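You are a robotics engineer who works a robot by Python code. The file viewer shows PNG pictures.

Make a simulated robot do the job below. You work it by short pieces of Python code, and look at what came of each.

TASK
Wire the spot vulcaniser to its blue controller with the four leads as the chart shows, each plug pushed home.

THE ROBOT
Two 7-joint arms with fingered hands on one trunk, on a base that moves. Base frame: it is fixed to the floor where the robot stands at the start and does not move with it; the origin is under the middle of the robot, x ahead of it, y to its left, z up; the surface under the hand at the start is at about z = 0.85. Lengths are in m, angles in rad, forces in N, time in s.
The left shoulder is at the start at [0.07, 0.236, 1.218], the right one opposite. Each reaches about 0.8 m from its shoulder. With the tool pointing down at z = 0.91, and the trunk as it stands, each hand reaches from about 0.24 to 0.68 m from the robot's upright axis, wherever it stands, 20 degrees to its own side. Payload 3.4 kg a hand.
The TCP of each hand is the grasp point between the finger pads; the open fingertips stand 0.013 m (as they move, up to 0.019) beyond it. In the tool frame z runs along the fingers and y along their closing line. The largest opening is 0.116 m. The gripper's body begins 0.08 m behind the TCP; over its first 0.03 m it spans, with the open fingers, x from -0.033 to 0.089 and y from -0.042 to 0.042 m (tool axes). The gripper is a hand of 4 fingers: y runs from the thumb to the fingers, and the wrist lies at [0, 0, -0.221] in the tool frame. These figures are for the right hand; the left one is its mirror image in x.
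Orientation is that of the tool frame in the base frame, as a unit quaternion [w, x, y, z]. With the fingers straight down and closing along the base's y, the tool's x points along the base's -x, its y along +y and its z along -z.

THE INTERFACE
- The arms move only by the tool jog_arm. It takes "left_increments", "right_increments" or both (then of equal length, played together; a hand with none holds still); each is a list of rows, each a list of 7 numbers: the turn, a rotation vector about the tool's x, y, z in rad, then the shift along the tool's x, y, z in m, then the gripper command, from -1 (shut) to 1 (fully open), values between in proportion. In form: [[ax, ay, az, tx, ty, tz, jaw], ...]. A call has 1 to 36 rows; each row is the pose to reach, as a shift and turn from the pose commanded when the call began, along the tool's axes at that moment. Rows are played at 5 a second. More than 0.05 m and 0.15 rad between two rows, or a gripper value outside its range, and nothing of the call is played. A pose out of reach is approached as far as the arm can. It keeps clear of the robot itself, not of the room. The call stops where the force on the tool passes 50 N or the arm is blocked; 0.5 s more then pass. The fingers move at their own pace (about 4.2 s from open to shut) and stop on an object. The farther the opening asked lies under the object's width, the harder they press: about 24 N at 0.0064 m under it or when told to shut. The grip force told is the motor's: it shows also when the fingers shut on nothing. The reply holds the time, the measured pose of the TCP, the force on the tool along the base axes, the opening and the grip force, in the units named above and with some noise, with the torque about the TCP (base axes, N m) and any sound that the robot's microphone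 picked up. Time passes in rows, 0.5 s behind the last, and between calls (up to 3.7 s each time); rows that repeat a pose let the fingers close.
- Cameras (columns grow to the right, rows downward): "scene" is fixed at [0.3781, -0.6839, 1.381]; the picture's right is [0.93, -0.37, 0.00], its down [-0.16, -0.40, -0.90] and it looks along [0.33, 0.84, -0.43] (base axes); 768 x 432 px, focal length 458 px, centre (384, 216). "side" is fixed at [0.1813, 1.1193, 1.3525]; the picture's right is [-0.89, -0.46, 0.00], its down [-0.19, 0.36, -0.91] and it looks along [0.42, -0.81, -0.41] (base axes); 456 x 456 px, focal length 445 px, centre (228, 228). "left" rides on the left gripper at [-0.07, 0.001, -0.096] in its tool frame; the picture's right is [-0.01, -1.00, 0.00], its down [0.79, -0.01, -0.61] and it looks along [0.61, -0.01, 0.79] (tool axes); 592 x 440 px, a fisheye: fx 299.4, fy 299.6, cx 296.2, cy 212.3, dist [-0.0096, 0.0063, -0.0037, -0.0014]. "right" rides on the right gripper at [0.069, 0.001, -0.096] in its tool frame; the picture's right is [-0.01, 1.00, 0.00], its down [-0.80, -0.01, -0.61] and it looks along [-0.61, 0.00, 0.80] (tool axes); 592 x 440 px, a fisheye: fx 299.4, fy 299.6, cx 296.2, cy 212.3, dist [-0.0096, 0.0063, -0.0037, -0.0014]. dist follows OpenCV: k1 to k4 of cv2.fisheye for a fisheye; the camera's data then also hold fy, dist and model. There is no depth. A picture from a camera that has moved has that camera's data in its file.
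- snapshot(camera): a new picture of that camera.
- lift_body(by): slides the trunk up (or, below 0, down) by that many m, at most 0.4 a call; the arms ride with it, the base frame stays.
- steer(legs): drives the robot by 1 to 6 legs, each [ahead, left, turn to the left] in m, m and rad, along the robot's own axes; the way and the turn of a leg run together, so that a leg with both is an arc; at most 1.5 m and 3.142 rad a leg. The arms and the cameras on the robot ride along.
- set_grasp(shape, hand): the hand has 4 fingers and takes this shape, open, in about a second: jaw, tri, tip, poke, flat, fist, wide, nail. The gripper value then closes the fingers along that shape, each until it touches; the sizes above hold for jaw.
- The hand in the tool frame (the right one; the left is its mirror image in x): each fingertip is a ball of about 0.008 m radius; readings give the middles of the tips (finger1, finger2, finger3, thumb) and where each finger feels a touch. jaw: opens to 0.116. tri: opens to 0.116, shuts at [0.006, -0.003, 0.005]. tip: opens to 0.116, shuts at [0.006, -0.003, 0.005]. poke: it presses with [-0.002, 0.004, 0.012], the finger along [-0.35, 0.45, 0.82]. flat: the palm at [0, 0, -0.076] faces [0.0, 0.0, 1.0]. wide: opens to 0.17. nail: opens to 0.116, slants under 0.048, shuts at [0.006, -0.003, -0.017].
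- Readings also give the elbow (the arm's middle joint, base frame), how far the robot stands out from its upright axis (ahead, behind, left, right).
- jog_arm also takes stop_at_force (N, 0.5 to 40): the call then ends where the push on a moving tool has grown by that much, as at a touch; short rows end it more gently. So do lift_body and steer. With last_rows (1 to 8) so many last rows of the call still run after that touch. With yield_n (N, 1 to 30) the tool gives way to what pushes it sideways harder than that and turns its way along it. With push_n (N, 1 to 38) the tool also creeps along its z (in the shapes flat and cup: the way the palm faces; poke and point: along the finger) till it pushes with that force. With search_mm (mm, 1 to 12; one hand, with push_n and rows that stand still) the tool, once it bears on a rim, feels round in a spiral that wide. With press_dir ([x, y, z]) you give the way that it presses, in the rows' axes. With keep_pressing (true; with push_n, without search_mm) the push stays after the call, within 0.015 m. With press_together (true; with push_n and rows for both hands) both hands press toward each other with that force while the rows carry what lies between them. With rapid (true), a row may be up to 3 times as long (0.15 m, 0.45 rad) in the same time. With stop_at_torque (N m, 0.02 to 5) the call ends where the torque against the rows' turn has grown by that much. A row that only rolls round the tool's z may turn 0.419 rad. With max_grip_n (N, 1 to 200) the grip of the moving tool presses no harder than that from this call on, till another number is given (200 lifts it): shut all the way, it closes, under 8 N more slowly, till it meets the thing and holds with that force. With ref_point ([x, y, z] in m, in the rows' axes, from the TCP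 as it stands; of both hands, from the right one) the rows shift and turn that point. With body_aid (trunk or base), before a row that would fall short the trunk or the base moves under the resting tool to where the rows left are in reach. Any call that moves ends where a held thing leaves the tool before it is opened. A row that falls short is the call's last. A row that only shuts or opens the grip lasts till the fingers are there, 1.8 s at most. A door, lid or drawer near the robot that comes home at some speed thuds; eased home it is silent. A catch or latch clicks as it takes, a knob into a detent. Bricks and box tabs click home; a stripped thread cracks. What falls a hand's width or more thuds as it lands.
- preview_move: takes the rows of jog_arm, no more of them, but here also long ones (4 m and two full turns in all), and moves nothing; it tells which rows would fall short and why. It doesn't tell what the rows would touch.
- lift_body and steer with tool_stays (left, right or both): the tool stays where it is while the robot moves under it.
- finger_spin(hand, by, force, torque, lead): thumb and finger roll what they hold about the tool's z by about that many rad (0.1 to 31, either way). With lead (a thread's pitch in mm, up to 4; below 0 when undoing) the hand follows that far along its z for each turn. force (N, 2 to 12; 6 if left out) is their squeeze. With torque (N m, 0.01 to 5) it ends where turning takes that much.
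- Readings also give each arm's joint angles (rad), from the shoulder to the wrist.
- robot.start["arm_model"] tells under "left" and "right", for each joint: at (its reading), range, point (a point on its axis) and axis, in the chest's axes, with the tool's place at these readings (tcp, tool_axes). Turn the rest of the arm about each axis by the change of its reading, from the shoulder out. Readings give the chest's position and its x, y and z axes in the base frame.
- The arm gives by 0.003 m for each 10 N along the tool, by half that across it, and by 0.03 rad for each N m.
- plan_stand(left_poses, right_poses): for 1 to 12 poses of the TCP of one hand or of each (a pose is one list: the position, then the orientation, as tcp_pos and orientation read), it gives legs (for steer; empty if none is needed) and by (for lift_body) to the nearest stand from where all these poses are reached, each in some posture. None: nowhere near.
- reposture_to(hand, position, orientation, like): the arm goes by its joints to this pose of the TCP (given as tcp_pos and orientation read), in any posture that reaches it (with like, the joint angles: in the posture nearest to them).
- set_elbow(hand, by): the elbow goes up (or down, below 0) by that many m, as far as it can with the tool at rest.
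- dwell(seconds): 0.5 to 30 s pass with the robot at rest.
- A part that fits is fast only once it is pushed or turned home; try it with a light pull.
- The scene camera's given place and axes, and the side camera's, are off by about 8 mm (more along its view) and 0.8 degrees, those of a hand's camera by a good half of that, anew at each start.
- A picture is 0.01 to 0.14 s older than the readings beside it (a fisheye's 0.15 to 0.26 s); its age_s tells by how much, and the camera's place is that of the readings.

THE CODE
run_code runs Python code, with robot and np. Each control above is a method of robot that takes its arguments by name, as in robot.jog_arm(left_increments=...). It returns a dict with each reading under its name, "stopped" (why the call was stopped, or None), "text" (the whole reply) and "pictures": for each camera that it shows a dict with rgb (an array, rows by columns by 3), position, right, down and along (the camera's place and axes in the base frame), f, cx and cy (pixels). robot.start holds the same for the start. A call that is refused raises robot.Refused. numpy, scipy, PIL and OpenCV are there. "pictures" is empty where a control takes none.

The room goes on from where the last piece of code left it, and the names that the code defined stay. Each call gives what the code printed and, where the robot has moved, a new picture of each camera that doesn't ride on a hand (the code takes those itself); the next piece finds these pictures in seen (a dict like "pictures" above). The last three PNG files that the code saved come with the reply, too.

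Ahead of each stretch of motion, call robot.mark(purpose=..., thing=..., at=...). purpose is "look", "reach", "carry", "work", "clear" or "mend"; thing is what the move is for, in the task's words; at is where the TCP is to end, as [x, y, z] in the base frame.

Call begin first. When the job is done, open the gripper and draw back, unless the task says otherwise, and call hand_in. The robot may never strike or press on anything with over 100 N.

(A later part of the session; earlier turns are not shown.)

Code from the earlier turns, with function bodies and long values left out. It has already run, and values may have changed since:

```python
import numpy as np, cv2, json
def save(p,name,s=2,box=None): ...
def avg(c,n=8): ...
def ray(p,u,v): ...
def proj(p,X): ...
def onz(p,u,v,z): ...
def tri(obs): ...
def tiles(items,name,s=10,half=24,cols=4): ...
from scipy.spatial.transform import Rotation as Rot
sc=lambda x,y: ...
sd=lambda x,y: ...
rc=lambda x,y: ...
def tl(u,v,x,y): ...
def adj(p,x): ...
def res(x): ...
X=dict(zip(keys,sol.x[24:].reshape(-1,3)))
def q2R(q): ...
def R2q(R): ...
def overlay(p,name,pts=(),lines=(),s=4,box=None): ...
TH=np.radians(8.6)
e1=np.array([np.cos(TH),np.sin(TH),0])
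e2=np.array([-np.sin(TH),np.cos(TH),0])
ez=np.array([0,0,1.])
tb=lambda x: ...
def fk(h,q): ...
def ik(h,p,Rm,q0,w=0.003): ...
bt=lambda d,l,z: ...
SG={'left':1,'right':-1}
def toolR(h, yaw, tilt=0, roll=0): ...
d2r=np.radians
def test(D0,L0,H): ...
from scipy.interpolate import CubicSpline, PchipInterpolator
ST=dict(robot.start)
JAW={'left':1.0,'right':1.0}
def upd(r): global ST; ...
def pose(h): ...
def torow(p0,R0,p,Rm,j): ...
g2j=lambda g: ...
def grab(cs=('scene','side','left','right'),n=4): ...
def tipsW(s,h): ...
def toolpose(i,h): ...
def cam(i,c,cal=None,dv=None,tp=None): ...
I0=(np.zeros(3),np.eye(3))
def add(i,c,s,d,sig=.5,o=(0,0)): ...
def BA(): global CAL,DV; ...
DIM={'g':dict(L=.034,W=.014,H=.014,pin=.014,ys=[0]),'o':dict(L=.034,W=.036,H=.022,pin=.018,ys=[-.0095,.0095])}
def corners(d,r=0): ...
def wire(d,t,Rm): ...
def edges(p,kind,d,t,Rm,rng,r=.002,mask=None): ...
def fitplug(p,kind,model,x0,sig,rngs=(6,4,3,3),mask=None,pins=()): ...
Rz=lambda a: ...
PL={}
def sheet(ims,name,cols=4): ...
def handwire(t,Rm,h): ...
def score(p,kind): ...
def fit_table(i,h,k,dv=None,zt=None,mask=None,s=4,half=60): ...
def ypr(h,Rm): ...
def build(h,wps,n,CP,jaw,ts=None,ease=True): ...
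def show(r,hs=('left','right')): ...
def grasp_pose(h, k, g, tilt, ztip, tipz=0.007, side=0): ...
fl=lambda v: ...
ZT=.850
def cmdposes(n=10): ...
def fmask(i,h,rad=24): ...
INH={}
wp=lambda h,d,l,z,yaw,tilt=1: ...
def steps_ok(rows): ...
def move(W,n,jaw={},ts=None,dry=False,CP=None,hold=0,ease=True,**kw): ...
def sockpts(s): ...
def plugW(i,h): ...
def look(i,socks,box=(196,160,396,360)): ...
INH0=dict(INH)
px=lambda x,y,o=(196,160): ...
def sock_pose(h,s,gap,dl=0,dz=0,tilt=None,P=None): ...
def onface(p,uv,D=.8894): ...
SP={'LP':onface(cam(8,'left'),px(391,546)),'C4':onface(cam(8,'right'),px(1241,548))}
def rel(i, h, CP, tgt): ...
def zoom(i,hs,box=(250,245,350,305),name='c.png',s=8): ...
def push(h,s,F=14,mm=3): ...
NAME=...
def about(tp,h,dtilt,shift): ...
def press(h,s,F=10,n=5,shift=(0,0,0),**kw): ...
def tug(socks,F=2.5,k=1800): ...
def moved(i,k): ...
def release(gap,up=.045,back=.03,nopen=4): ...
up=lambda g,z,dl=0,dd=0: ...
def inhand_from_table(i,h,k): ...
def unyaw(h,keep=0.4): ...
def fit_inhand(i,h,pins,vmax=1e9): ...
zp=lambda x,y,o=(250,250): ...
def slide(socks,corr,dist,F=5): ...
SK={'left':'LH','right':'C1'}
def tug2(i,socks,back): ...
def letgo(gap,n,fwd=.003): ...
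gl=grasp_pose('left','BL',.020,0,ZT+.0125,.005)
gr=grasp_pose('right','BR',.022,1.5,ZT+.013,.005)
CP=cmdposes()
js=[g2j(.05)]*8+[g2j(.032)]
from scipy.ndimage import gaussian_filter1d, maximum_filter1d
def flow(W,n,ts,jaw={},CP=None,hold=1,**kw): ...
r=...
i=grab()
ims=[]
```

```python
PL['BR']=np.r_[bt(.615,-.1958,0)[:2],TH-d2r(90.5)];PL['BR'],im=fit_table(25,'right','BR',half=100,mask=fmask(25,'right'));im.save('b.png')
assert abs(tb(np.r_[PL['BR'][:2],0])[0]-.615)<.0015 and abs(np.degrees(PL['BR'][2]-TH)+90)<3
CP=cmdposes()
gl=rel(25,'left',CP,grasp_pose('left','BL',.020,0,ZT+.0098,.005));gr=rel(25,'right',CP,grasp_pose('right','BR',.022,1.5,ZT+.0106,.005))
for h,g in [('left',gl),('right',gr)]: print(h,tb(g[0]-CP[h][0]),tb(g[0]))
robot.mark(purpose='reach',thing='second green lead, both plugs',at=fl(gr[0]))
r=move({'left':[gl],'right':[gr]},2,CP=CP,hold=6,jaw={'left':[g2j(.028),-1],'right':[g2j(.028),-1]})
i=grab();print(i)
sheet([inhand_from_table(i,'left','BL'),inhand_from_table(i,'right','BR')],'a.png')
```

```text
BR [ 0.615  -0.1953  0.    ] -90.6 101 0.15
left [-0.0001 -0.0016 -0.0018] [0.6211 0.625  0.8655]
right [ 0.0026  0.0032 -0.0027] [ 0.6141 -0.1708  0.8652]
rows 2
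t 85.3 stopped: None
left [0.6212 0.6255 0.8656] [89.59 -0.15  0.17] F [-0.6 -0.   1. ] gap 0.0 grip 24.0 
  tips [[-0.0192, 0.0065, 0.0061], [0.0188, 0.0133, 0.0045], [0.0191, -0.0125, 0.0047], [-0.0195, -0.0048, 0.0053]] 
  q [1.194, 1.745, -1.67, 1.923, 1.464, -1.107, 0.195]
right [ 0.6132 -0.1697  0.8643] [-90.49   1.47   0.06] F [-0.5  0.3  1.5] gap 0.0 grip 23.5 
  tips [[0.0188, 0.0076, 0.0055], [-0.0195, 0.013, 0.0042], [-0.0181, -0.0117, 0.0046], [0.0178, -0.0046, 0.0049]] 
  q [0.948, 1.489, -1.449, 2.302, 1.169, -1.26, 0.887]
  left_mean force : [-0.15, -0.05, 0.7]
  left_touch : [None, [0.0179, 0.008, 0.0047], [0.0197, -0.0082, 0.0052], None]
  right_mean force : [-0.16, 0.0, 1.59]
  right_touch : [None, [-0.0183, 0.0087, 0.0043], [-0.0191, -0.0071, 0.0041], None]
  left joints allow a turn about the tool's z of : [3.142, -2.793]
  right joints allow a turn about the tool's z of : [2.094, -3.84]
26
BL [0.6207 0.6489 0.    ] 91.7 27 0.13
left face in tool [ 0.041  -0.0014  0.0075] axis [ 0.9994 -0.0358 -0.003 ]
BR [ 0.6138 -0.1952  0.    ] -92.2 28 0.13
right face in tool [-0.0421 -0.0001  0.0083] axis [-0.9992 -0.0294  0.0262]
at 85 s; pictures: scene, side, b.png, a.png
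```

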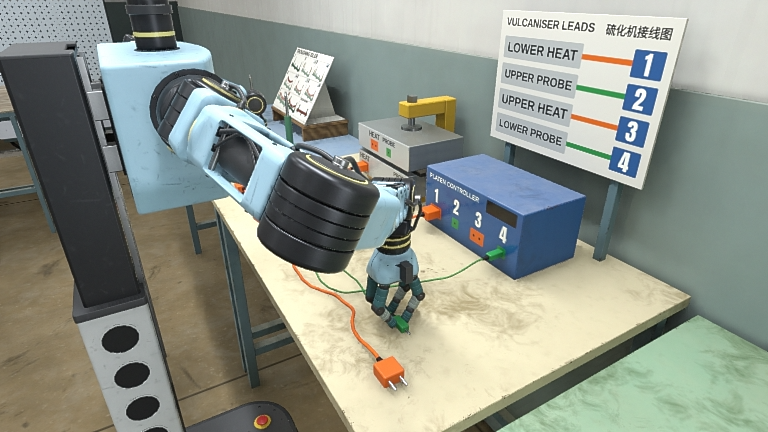

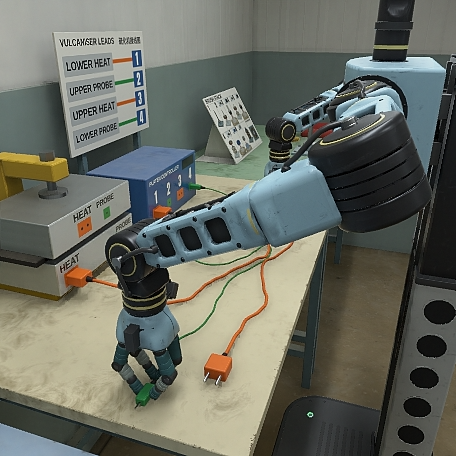

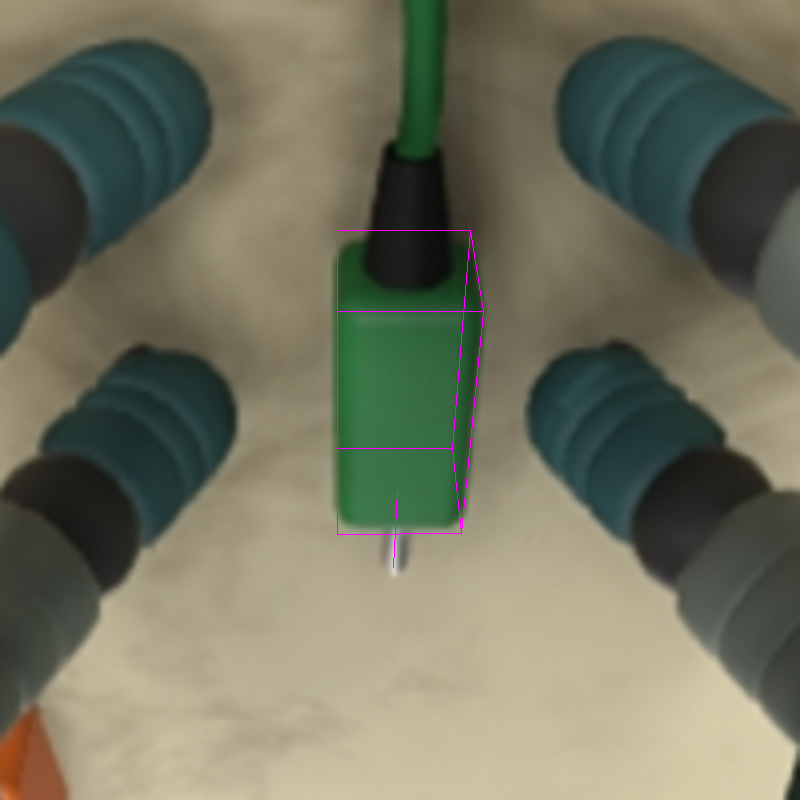

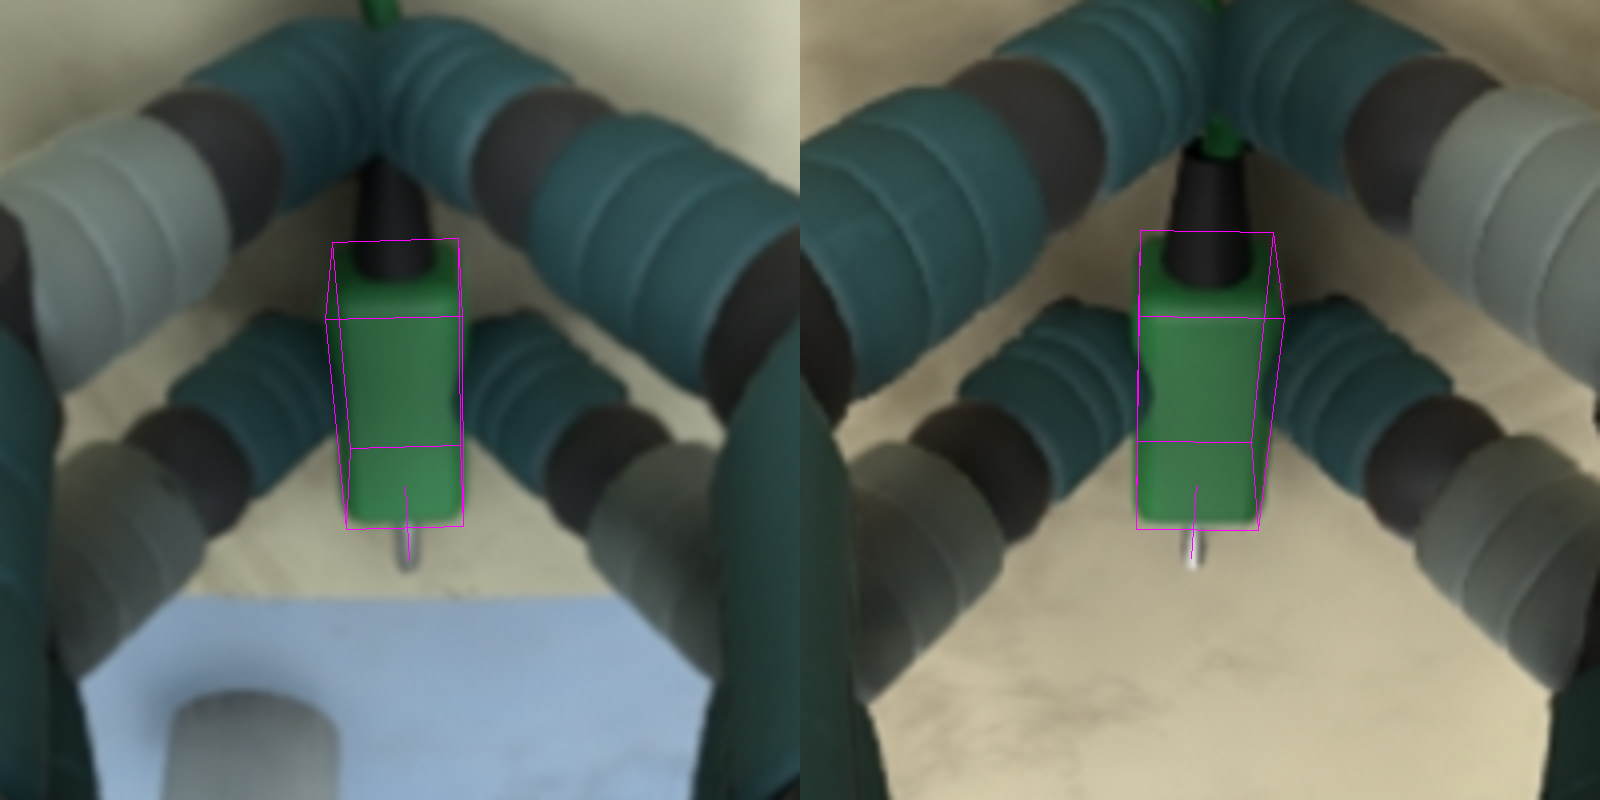

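```python
unyaw('left',.7);unyaw('right',.7)
SK={'left':'UP','right':'C2'}
pl=sock_pose('left','UP',.016);pr=sock_pose('right','C2',.016);print(tb(pl[0]),ypr('left',pl[1]),tb(pr[0]),ypr('right',pr[1]))
robot.mark(purpose='carry',thing='green lead to UPPER PROBE and socket 2',at=fl(pr[0]))
r=flow({'left':[wp('left',.625,.612,.91,83,0),wp('left',.66,.49,.98,50,0),wp('left',.705,.355,.995,16,0),wp('left',.765,.313,.99,0,0),pl],
        'right':[wp('right',.622,-.162,.91,-83,1.5),wp('right',.66,-.10,.955,-50,1.5),wp('right',.705,-.02,.95,-16,1.5),wp('right',.765,.006,.915,0,1.5),pr]},19,ts=[0,.16,.41,.65,.84,1],hold=2)
i=grab();print(i);look(i,SK);zoom(i,SG,(250,250,350,320))
```

```text
left [ 0.9997 -0.025  -0.003 ]
right [-0.9994 -0.0206  0.0262]
[0.8175 0.309  0.989 ] [-1.43 -0.17  0.12] [0.816  0.0066 0.9037] [1.18 1.5  0.01]
rows 21
t 90.2 stopped: None
left [0.8183 0.3091 0.9882] [-1.38 -0.33  0.25] F [-1.   0.1 -0.1] gap 0.0 grip 24.2 
  tips [[-0.0192, 0.0065, 0.0061], [0.0188, 0.0133, 0.0045], [0.0191, -0.0125, 0.0047], [-0.0196, -0.0017, 0.0045]] 
  q [1.447, 0.668, -1.435, 1.559, 1.473, -1.634, -0.71]
right [0.8179 0.0064 0.9026] [1.04 1.39 0.11] F [-0.9 -0.3  0.2] gap 0.0 grip 23.8 
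  tips [[0.0188, 0.0076, 0.0055], [-0.0195, 0.013, 0.0042], [-0.0181, -0.0117, 0.0046], [0.0193, -0.0048, 0.0045]] 
  q [1.26, 0.569, -1.438, 1.501, 1.293, -1.496, -0.668]
  left_mean force : [0.48, 0.59, 0.16]
  left_touch : [None, [0.0183, 0.0081, 0.0039], [0.0191, -0.0079, 0.0035], None]
  right_mean force : [0.37, 0.08, 0.07]
  right_touch : [None, [-0.0183, 0.0079, 0.0046], [-0.0186, -0.0072, 0.0034], None]
  left joints allow a turn about the tool's z of : [2.269, -3.665]
  right joints allow a turn about the tool's z of : [4.189, -2.269]
27
at 93 s; pictures: scene, side, a.png, b.png, c.png
```

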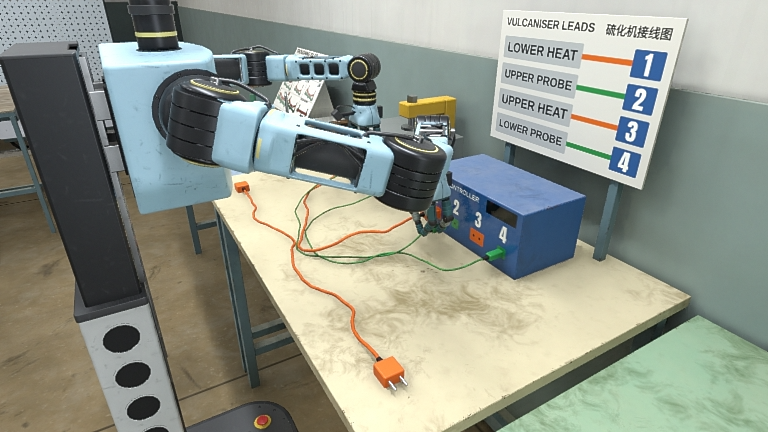

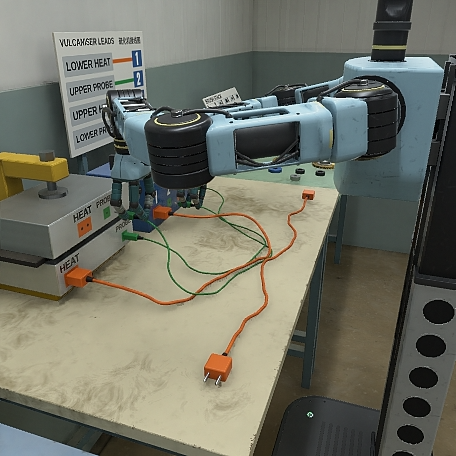

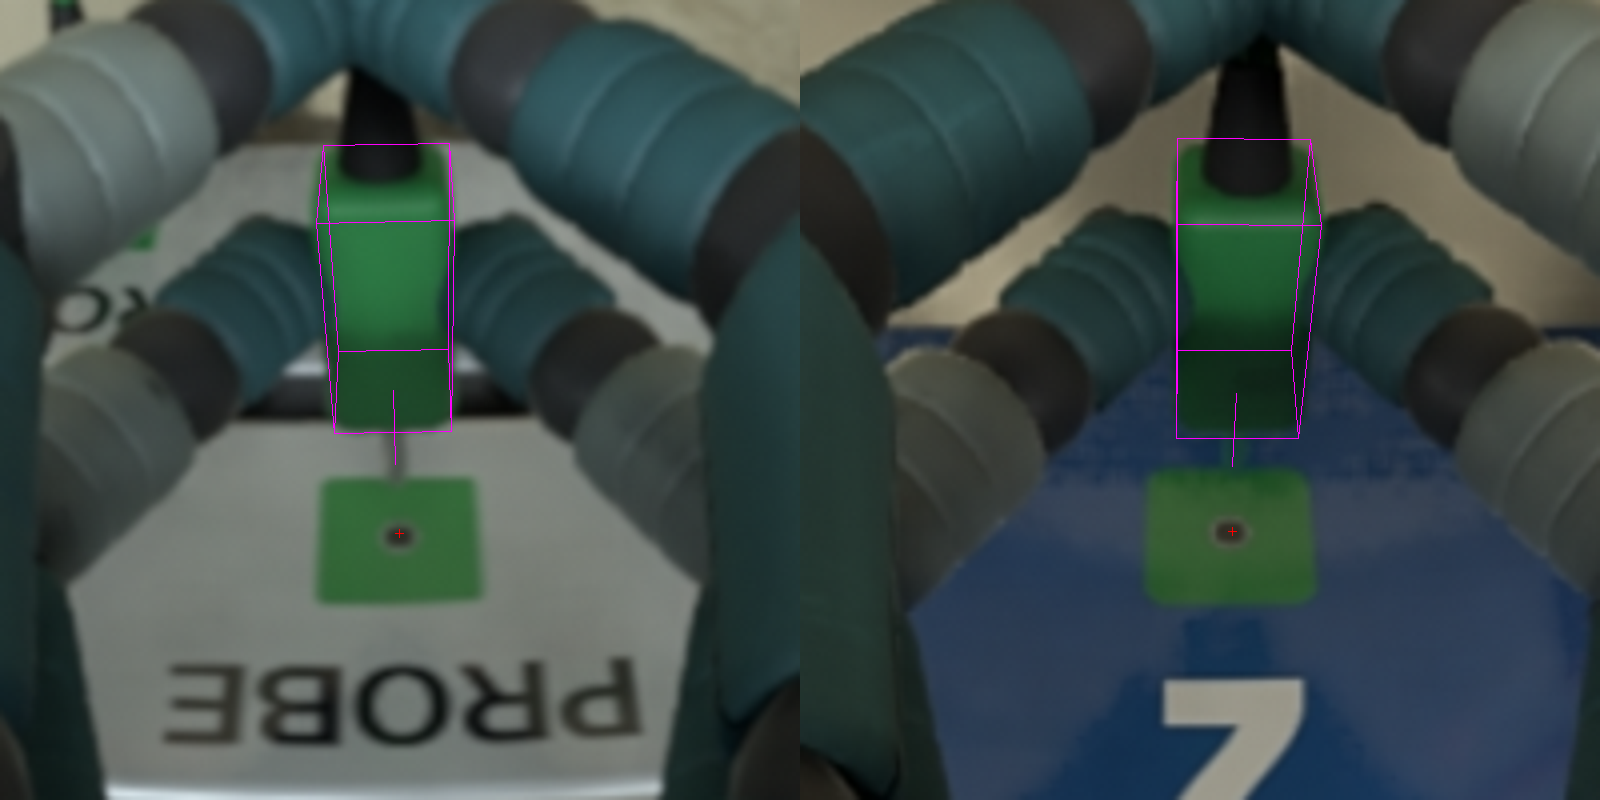

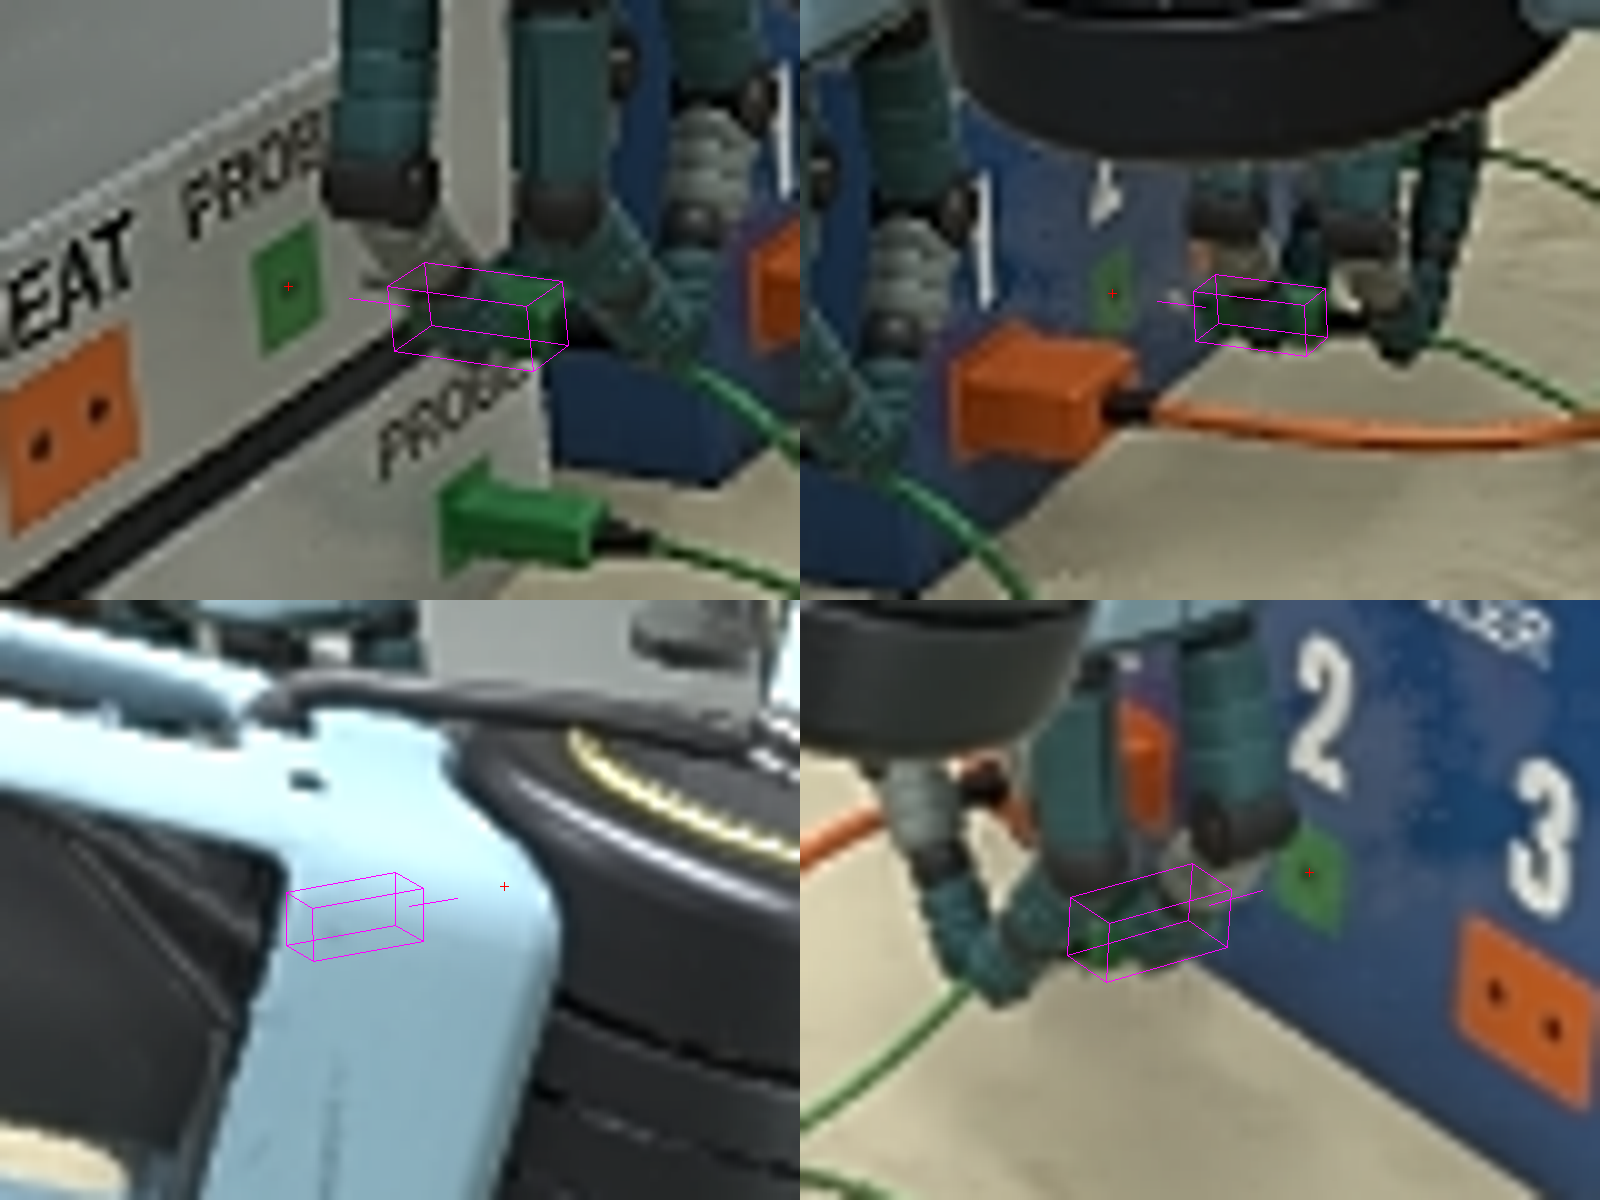

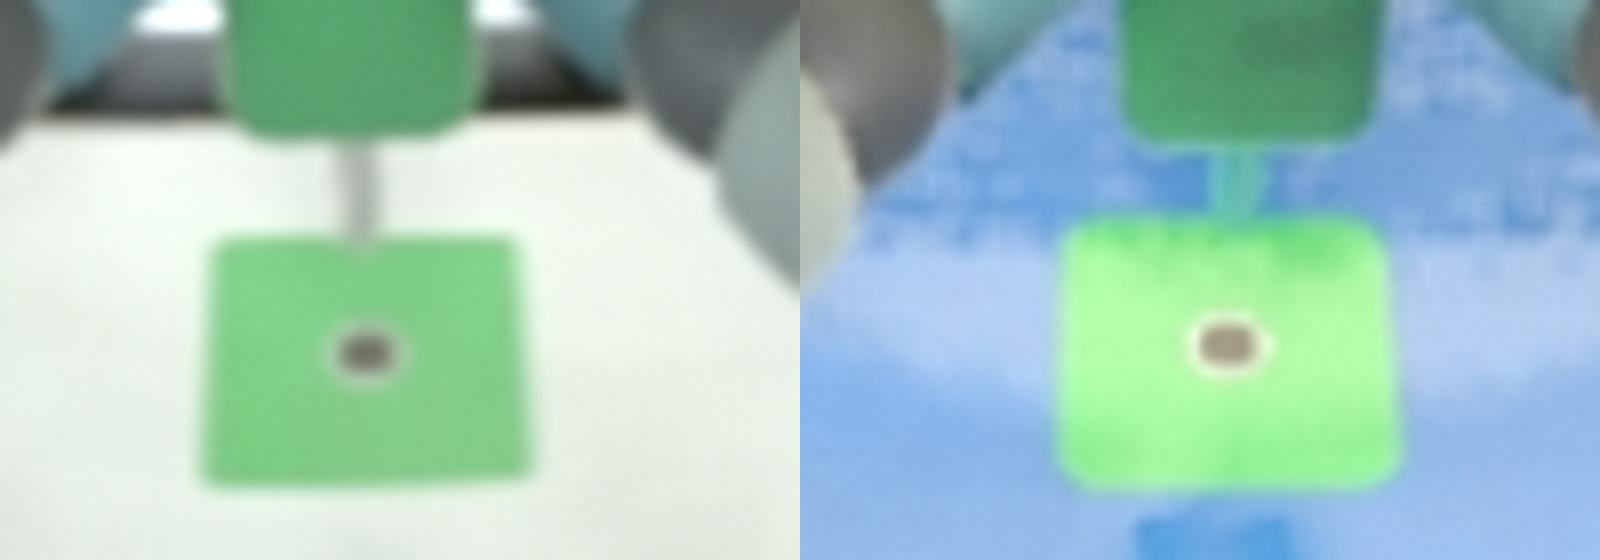

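```python
def fit_inhand(i,h,pins,vmax=1e9):
    o0,Rp0,kind=INH0[h];p=cam(i,h,tp=I0);d=DIM[kind];c=np.array([SG[h]*.019,0,.0045]);m=fmask(i,h)
    def model(x):
        dR=Rot.from_rotvec(Rp0@np.r_[0,x[1:3]]).as_matrix();return d,c+dR@(o0-c)+Rp0@np.array([0,x[0],x[3]]),dR@Rp0
    x,n,e=fitplug(p,kind,model,np.zeros(4),np.array([.001,.08,.05,.0005]),mask=lambda u:m(u) or u[1]>vmax,pins=list(pins)*4,rngs=(4,3,3))
    print(h,'in-hand side,up',x[[0,3]],'nose-down,yaw',np.degrees(x[1:3]).round(1),n,round(e,2));INH[h]=(*model(x)[1:],kind)
fit_inhand(27,'left',[(0,zp(359,242))]);fit_inhand(27,'right',[(0,zp(1236,222))])
SP['UP']=onface(cam(27,'left'),zp(366,354));SP['C2']=onface(cam(27,'right'),zp(1228,344))
CP=cmdposes();G={}
for h,s in SK.items():
    g=sock_pose(h,s,.0025,P=SP[s]);G[h]=rel(27,h,CP,g);print(s,tb(SP[s]),tb(X[s]),'move',tb(g[0]-toolpose(27,h)[0]),ypr(h,g[1]),ypr(h,toolpose(27,h)[1]))
    assert -9<ypr(h,g[1])[1]<3
if ypr('right',G['right'][1])[1]<.5: G['right']=rel(27,'right',CP,sock_pose('right','C2',.0025,tilt=.5,P=SP['C2']))
robot.mark(purpose='carry',thing='green lead to UPPER PROBE and socket 2',at=fl(G['right'][0]))
r=move({h:[G[h]] for h in G},4,CP=CP,hold=1)
i=grab();print(i,tb(plugW(i,'left')[1]),tb(plugW(i,'right')[1]));look(i,SK);zoom(i,SG,(250,250,350,320))
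```

```text
left in-hand side,up [-0.0005 -0.0017] nose-down,yaw [-7.3  0.7] 29 0.11
right in-hand side,up [0.0003 0.    ] nose-down,yaw [-1.  -0.1] 8 0.14
UP [0.8894 0.3092 0.9821] [0.8895 0.3094 0.9813] move [0.0135 0.001  0.0054] [-2.15 -7.47 -0.11] [-1.33 -0.33  0.23]
C2 [0.8894 0.0071 0.8967] [0.8894 0.0074 0.8965] move [ 0.0116 -0.0004  0.0012] [1.28 0.47 0.04] [1.   1.43 0.16]
rows 4
t 94.2 stopped: None
left [0.8308 0.3095 0.9943] [-2.32 -7.26 -0.52] F [0.  0.2 0.2] gap 0.0 grip 23.9 
  tips [[-0.0192, 0.0065, 0.0061], [0.0188, 0.0133, 0.0045], [0.0191, -0.0125, 0.0047], [-0.0196, -0.0017, 0.0045]] 
  q [1.464, 0.559, -1.422, 1.323, 1.548, -1.724, -0.846]
right [0.8281 0.0051 0.9035] [ 1.61  0.57 -0.05] F [ 0.7  0.7 -0.5] gap 0.0003 grip 24.2 
  tips [[0.0188, 0.0076, 0.0055], [-0.0195, 0.013, 0.0042], [-0.0181, -0.0117, 0.0046], [0.0187, -0.0038, 0.0054]] 
  q [1.271, 0.529, -1.435, 1.421, 1.307, -1.508, -0.719]
  left_touch : [None, [0.0181, 0.0083, 0.0039], [0.0186, -0.0077, 0.0037], None]
  right_touch : [None, [-0.019, 0.0098, 0.0039], [-0.0191, -0.0075, 0.0044], None]
  left joints allow a turn about the tool's z of : [2.094, -3.84]
  right joints allow a turn about the tool's z of : [3.84, -2.269]
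28 [0.8718 0.3087 0.9831] [0.8701 0.0066 0.8966]
at 97 s; pictures: scene, side, a.png, b.png, c.png
```

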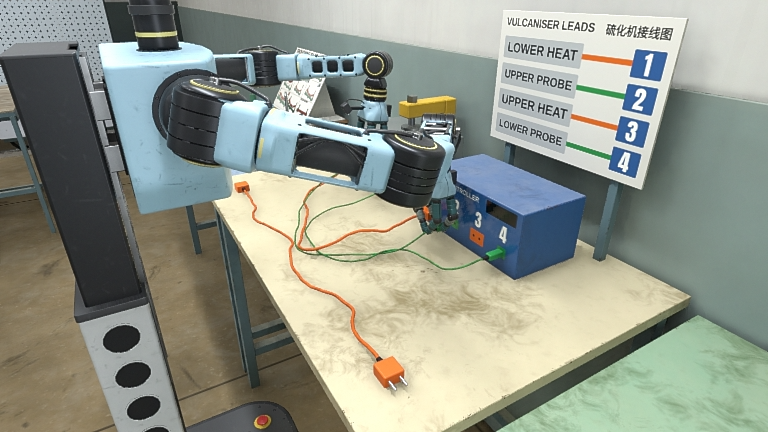

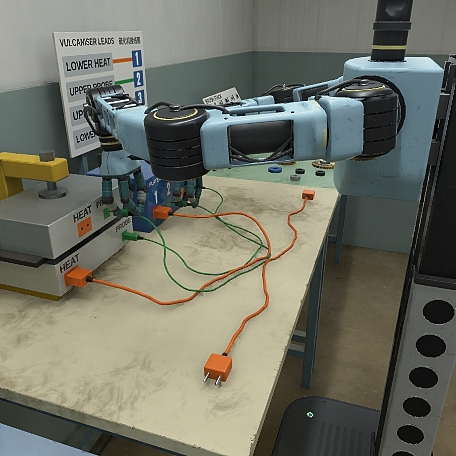

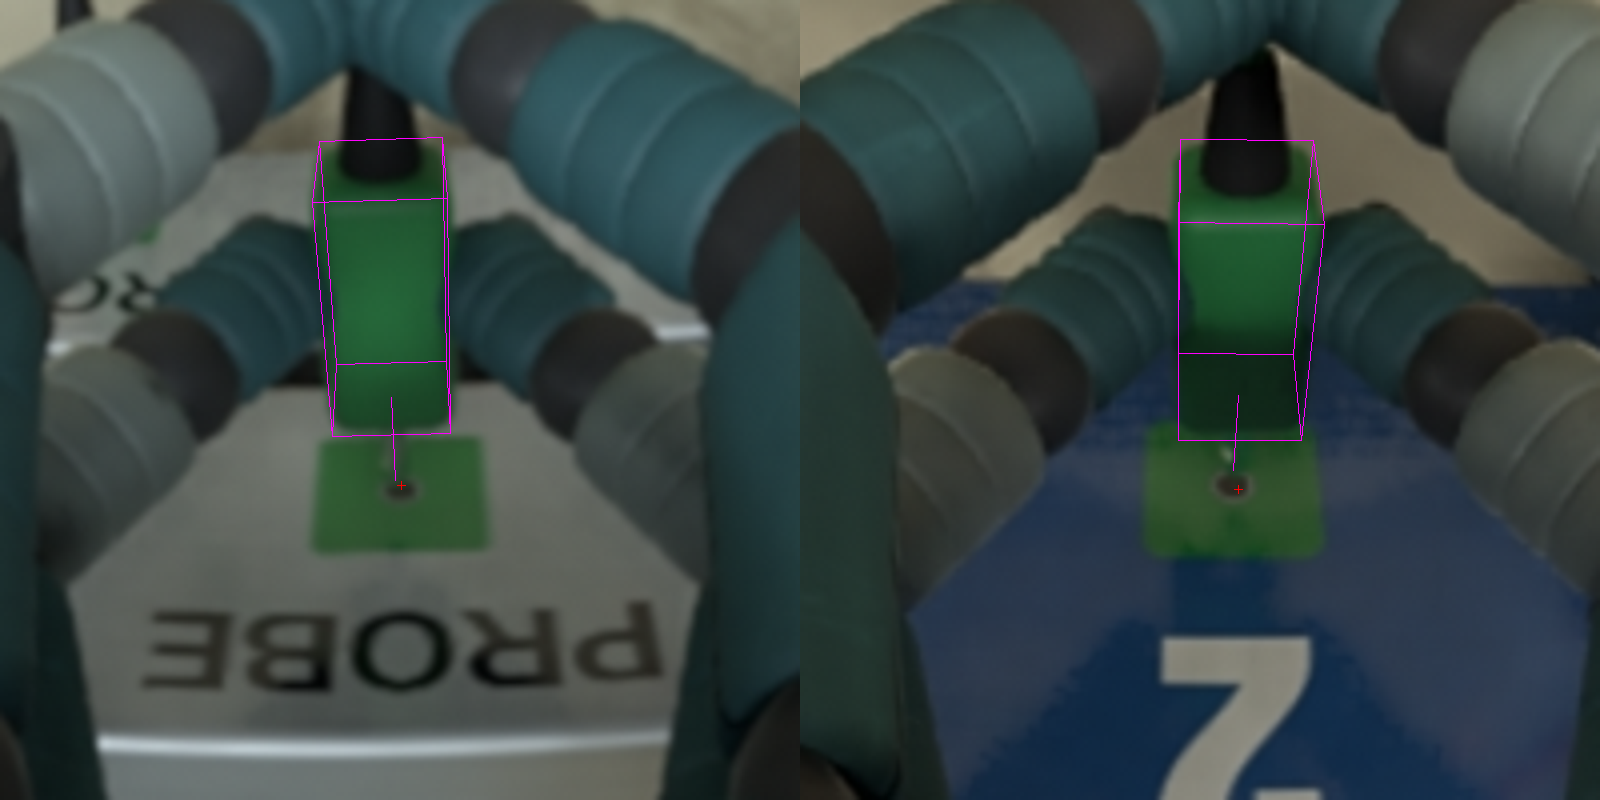

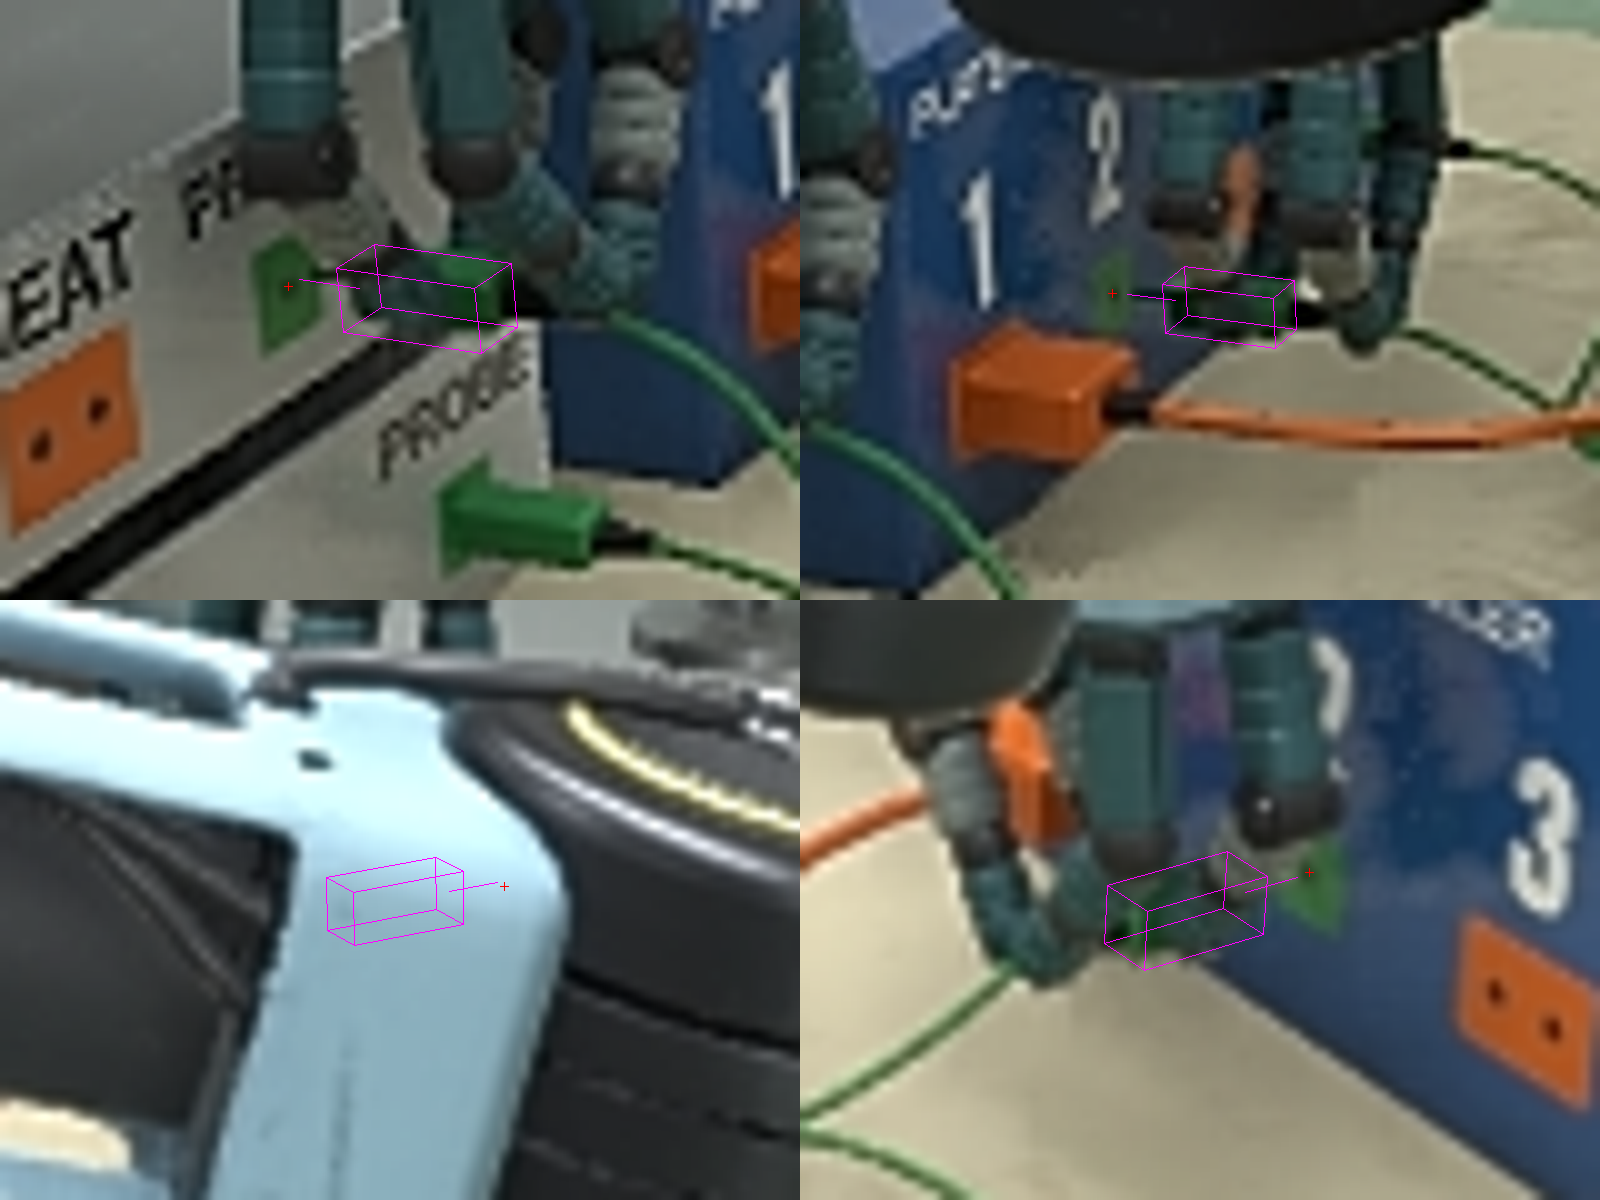

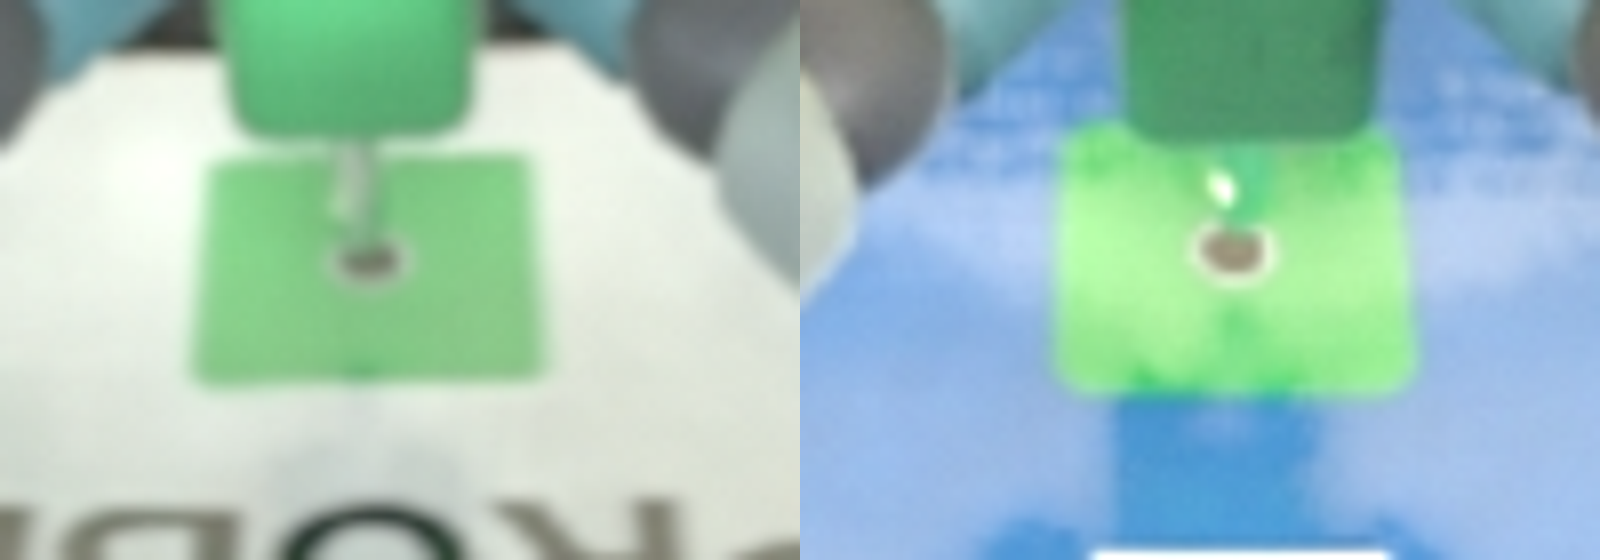

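```python
def sidezoom(i,socks,n=24):
    p=cam(i,'side');p['rgb']=avg('side',n)['rgb'];ims=[];ims2=[]
    for h,s in socks.items():
        u,v=proj(p,X[s]-.018*e1)[0].astype(int);box=(u-20,v-12,u+20,v+12);q=dict(p);a=p['rgb'][box[1]:box[3],box[0]:box[2]];q['rgb']=255*np.clip(p['rgb']/np.percentile(a,99),0,1)**.7
        ims.append(overlay(q,None,s=20,box=box));ims2.append(overlay(q,None,[x-e1*d for x in sockpts(s) for d in(0,.005,.01,.015,.02,.055,.06,.065)],wire(*plugW(i,h)),s=20,box=box))
    sheet(ims+ims2,'b.png',2)
sidezoom(28,SK)
```

```text
at 99 s; pictures: b.png
```

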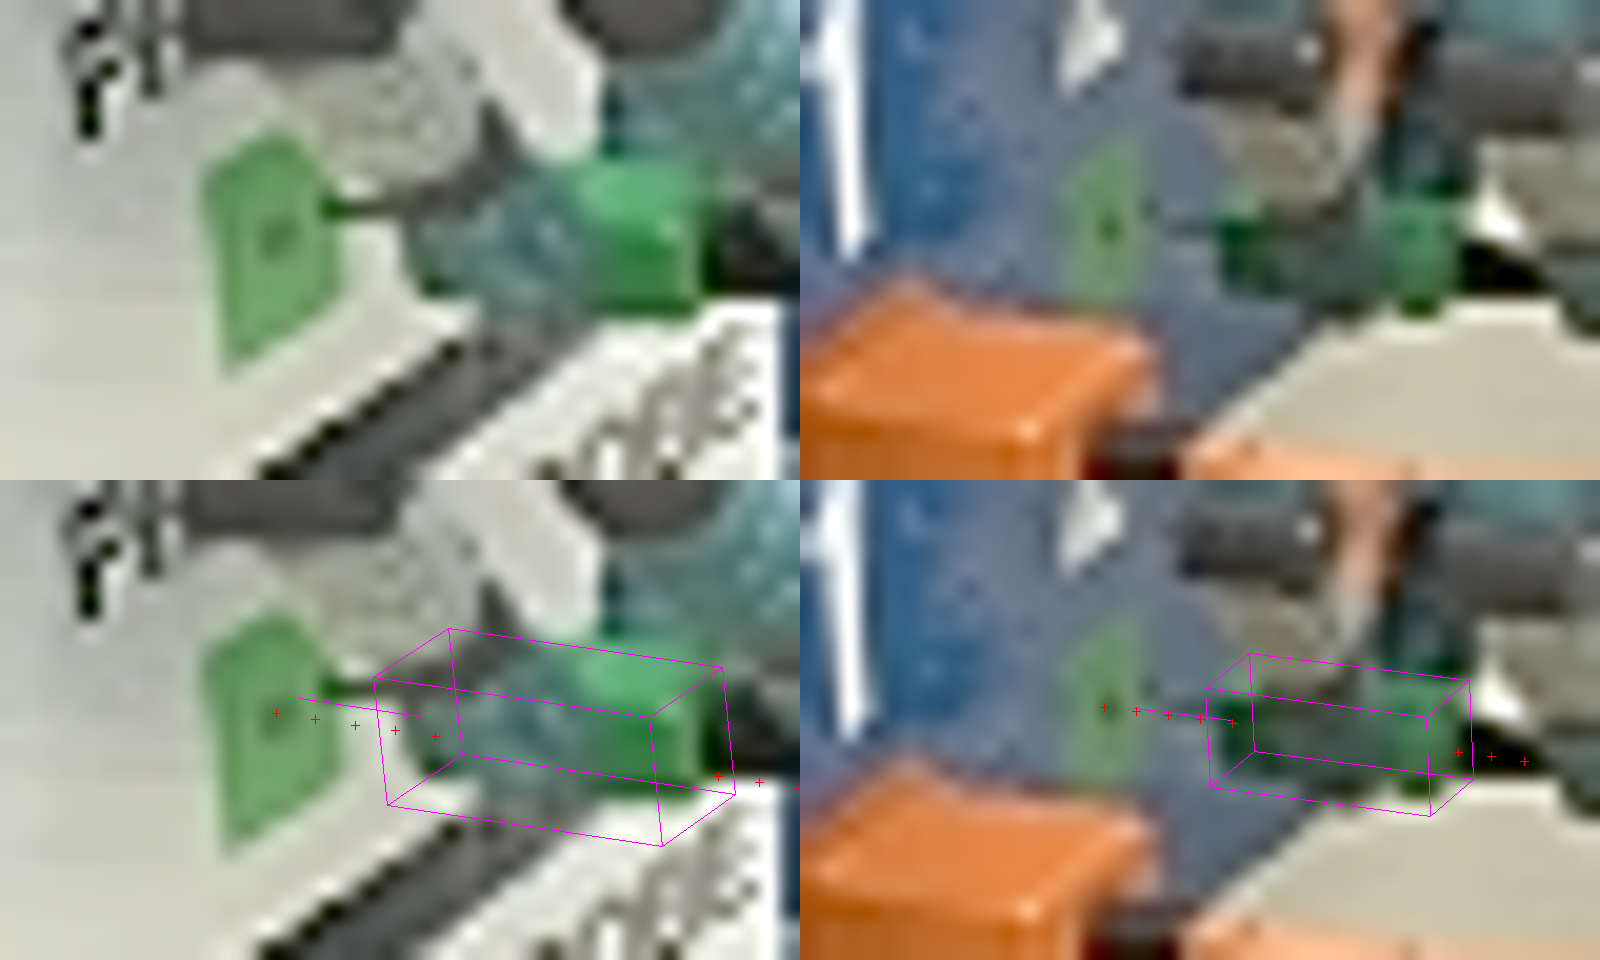

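```python
CP=cmdposes()
G={'left':(CP['left'][0]+bt(.004,.0005,-.0037),CP['left'][1]),'right':(CP['right'][0]+bt(.0037,-.0002,-.0012),CP['right'][1])}
robot.mark(purpose='carry',thing='green lead to UPPER PROBE and socket 2',at=fl(G['right'][0]))
r=move({h:[G[h]] for h in G},2,CP=CP,hold=1)
i=grab();print(i,tb(plugW(i,'left')[1]),tb(plugW(i,'right')[1]));sidezoom(i,SK,8);zoom(i,SG,(250,250,350,320))
```

```text
rows 2
t 99.6 stopped: None
left [0.835  0.31   0.9906] [-2.32 -7.15 -0.53] F [-0.1 -0.5  0.6] gap 0.0 grip 23.8 
  tips [[-0.0192, 0.0065, 0.0061], [0.0188, 0.0133, 0.0045], [0.0191, -0.0125, 0.0047], [-0.0196, -0.0017, 0.0045]] 
  q [1.459, 0.546, -1.426, 1.297, 1.541, -1.716, -0.86]
right [0.8323 0.0061 0.9027] [ 1.73  0.68 -0.06] F [-0.2 -0.5 -0.9] gap 0.0003 grip 23.9 
  tips [[0.0188, 0.0069, 0.0054], [-0.0195, 0.013, 0.0042], [-0.0181, -0.0117, 0.0046], [0.0182, -0.0026, 0.004]] 
  q [1.271, 0.518, -1.435, 1.4, 1.306, -1.504, -0.731]
  left_touch : [None, [0.0174, 0.0081, 0.0033], [0.0187, -0.0077, 0.0036], None]
  right_touch : [None, [-0.0193, 0.0099, 0.0038], [-0.0192, -0.0073, 0.004], None]
  left joints allow a turn about the tool's z of : [2.094, -3.84]
  right joints allow a turn about the tool's z of : [3.84, -2.269]
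29 [0.8757 0.3091 0.9794] [0.8746 0.0074 0.8957]
at 100 s; pictures: scene, side, b.png, c.png
```

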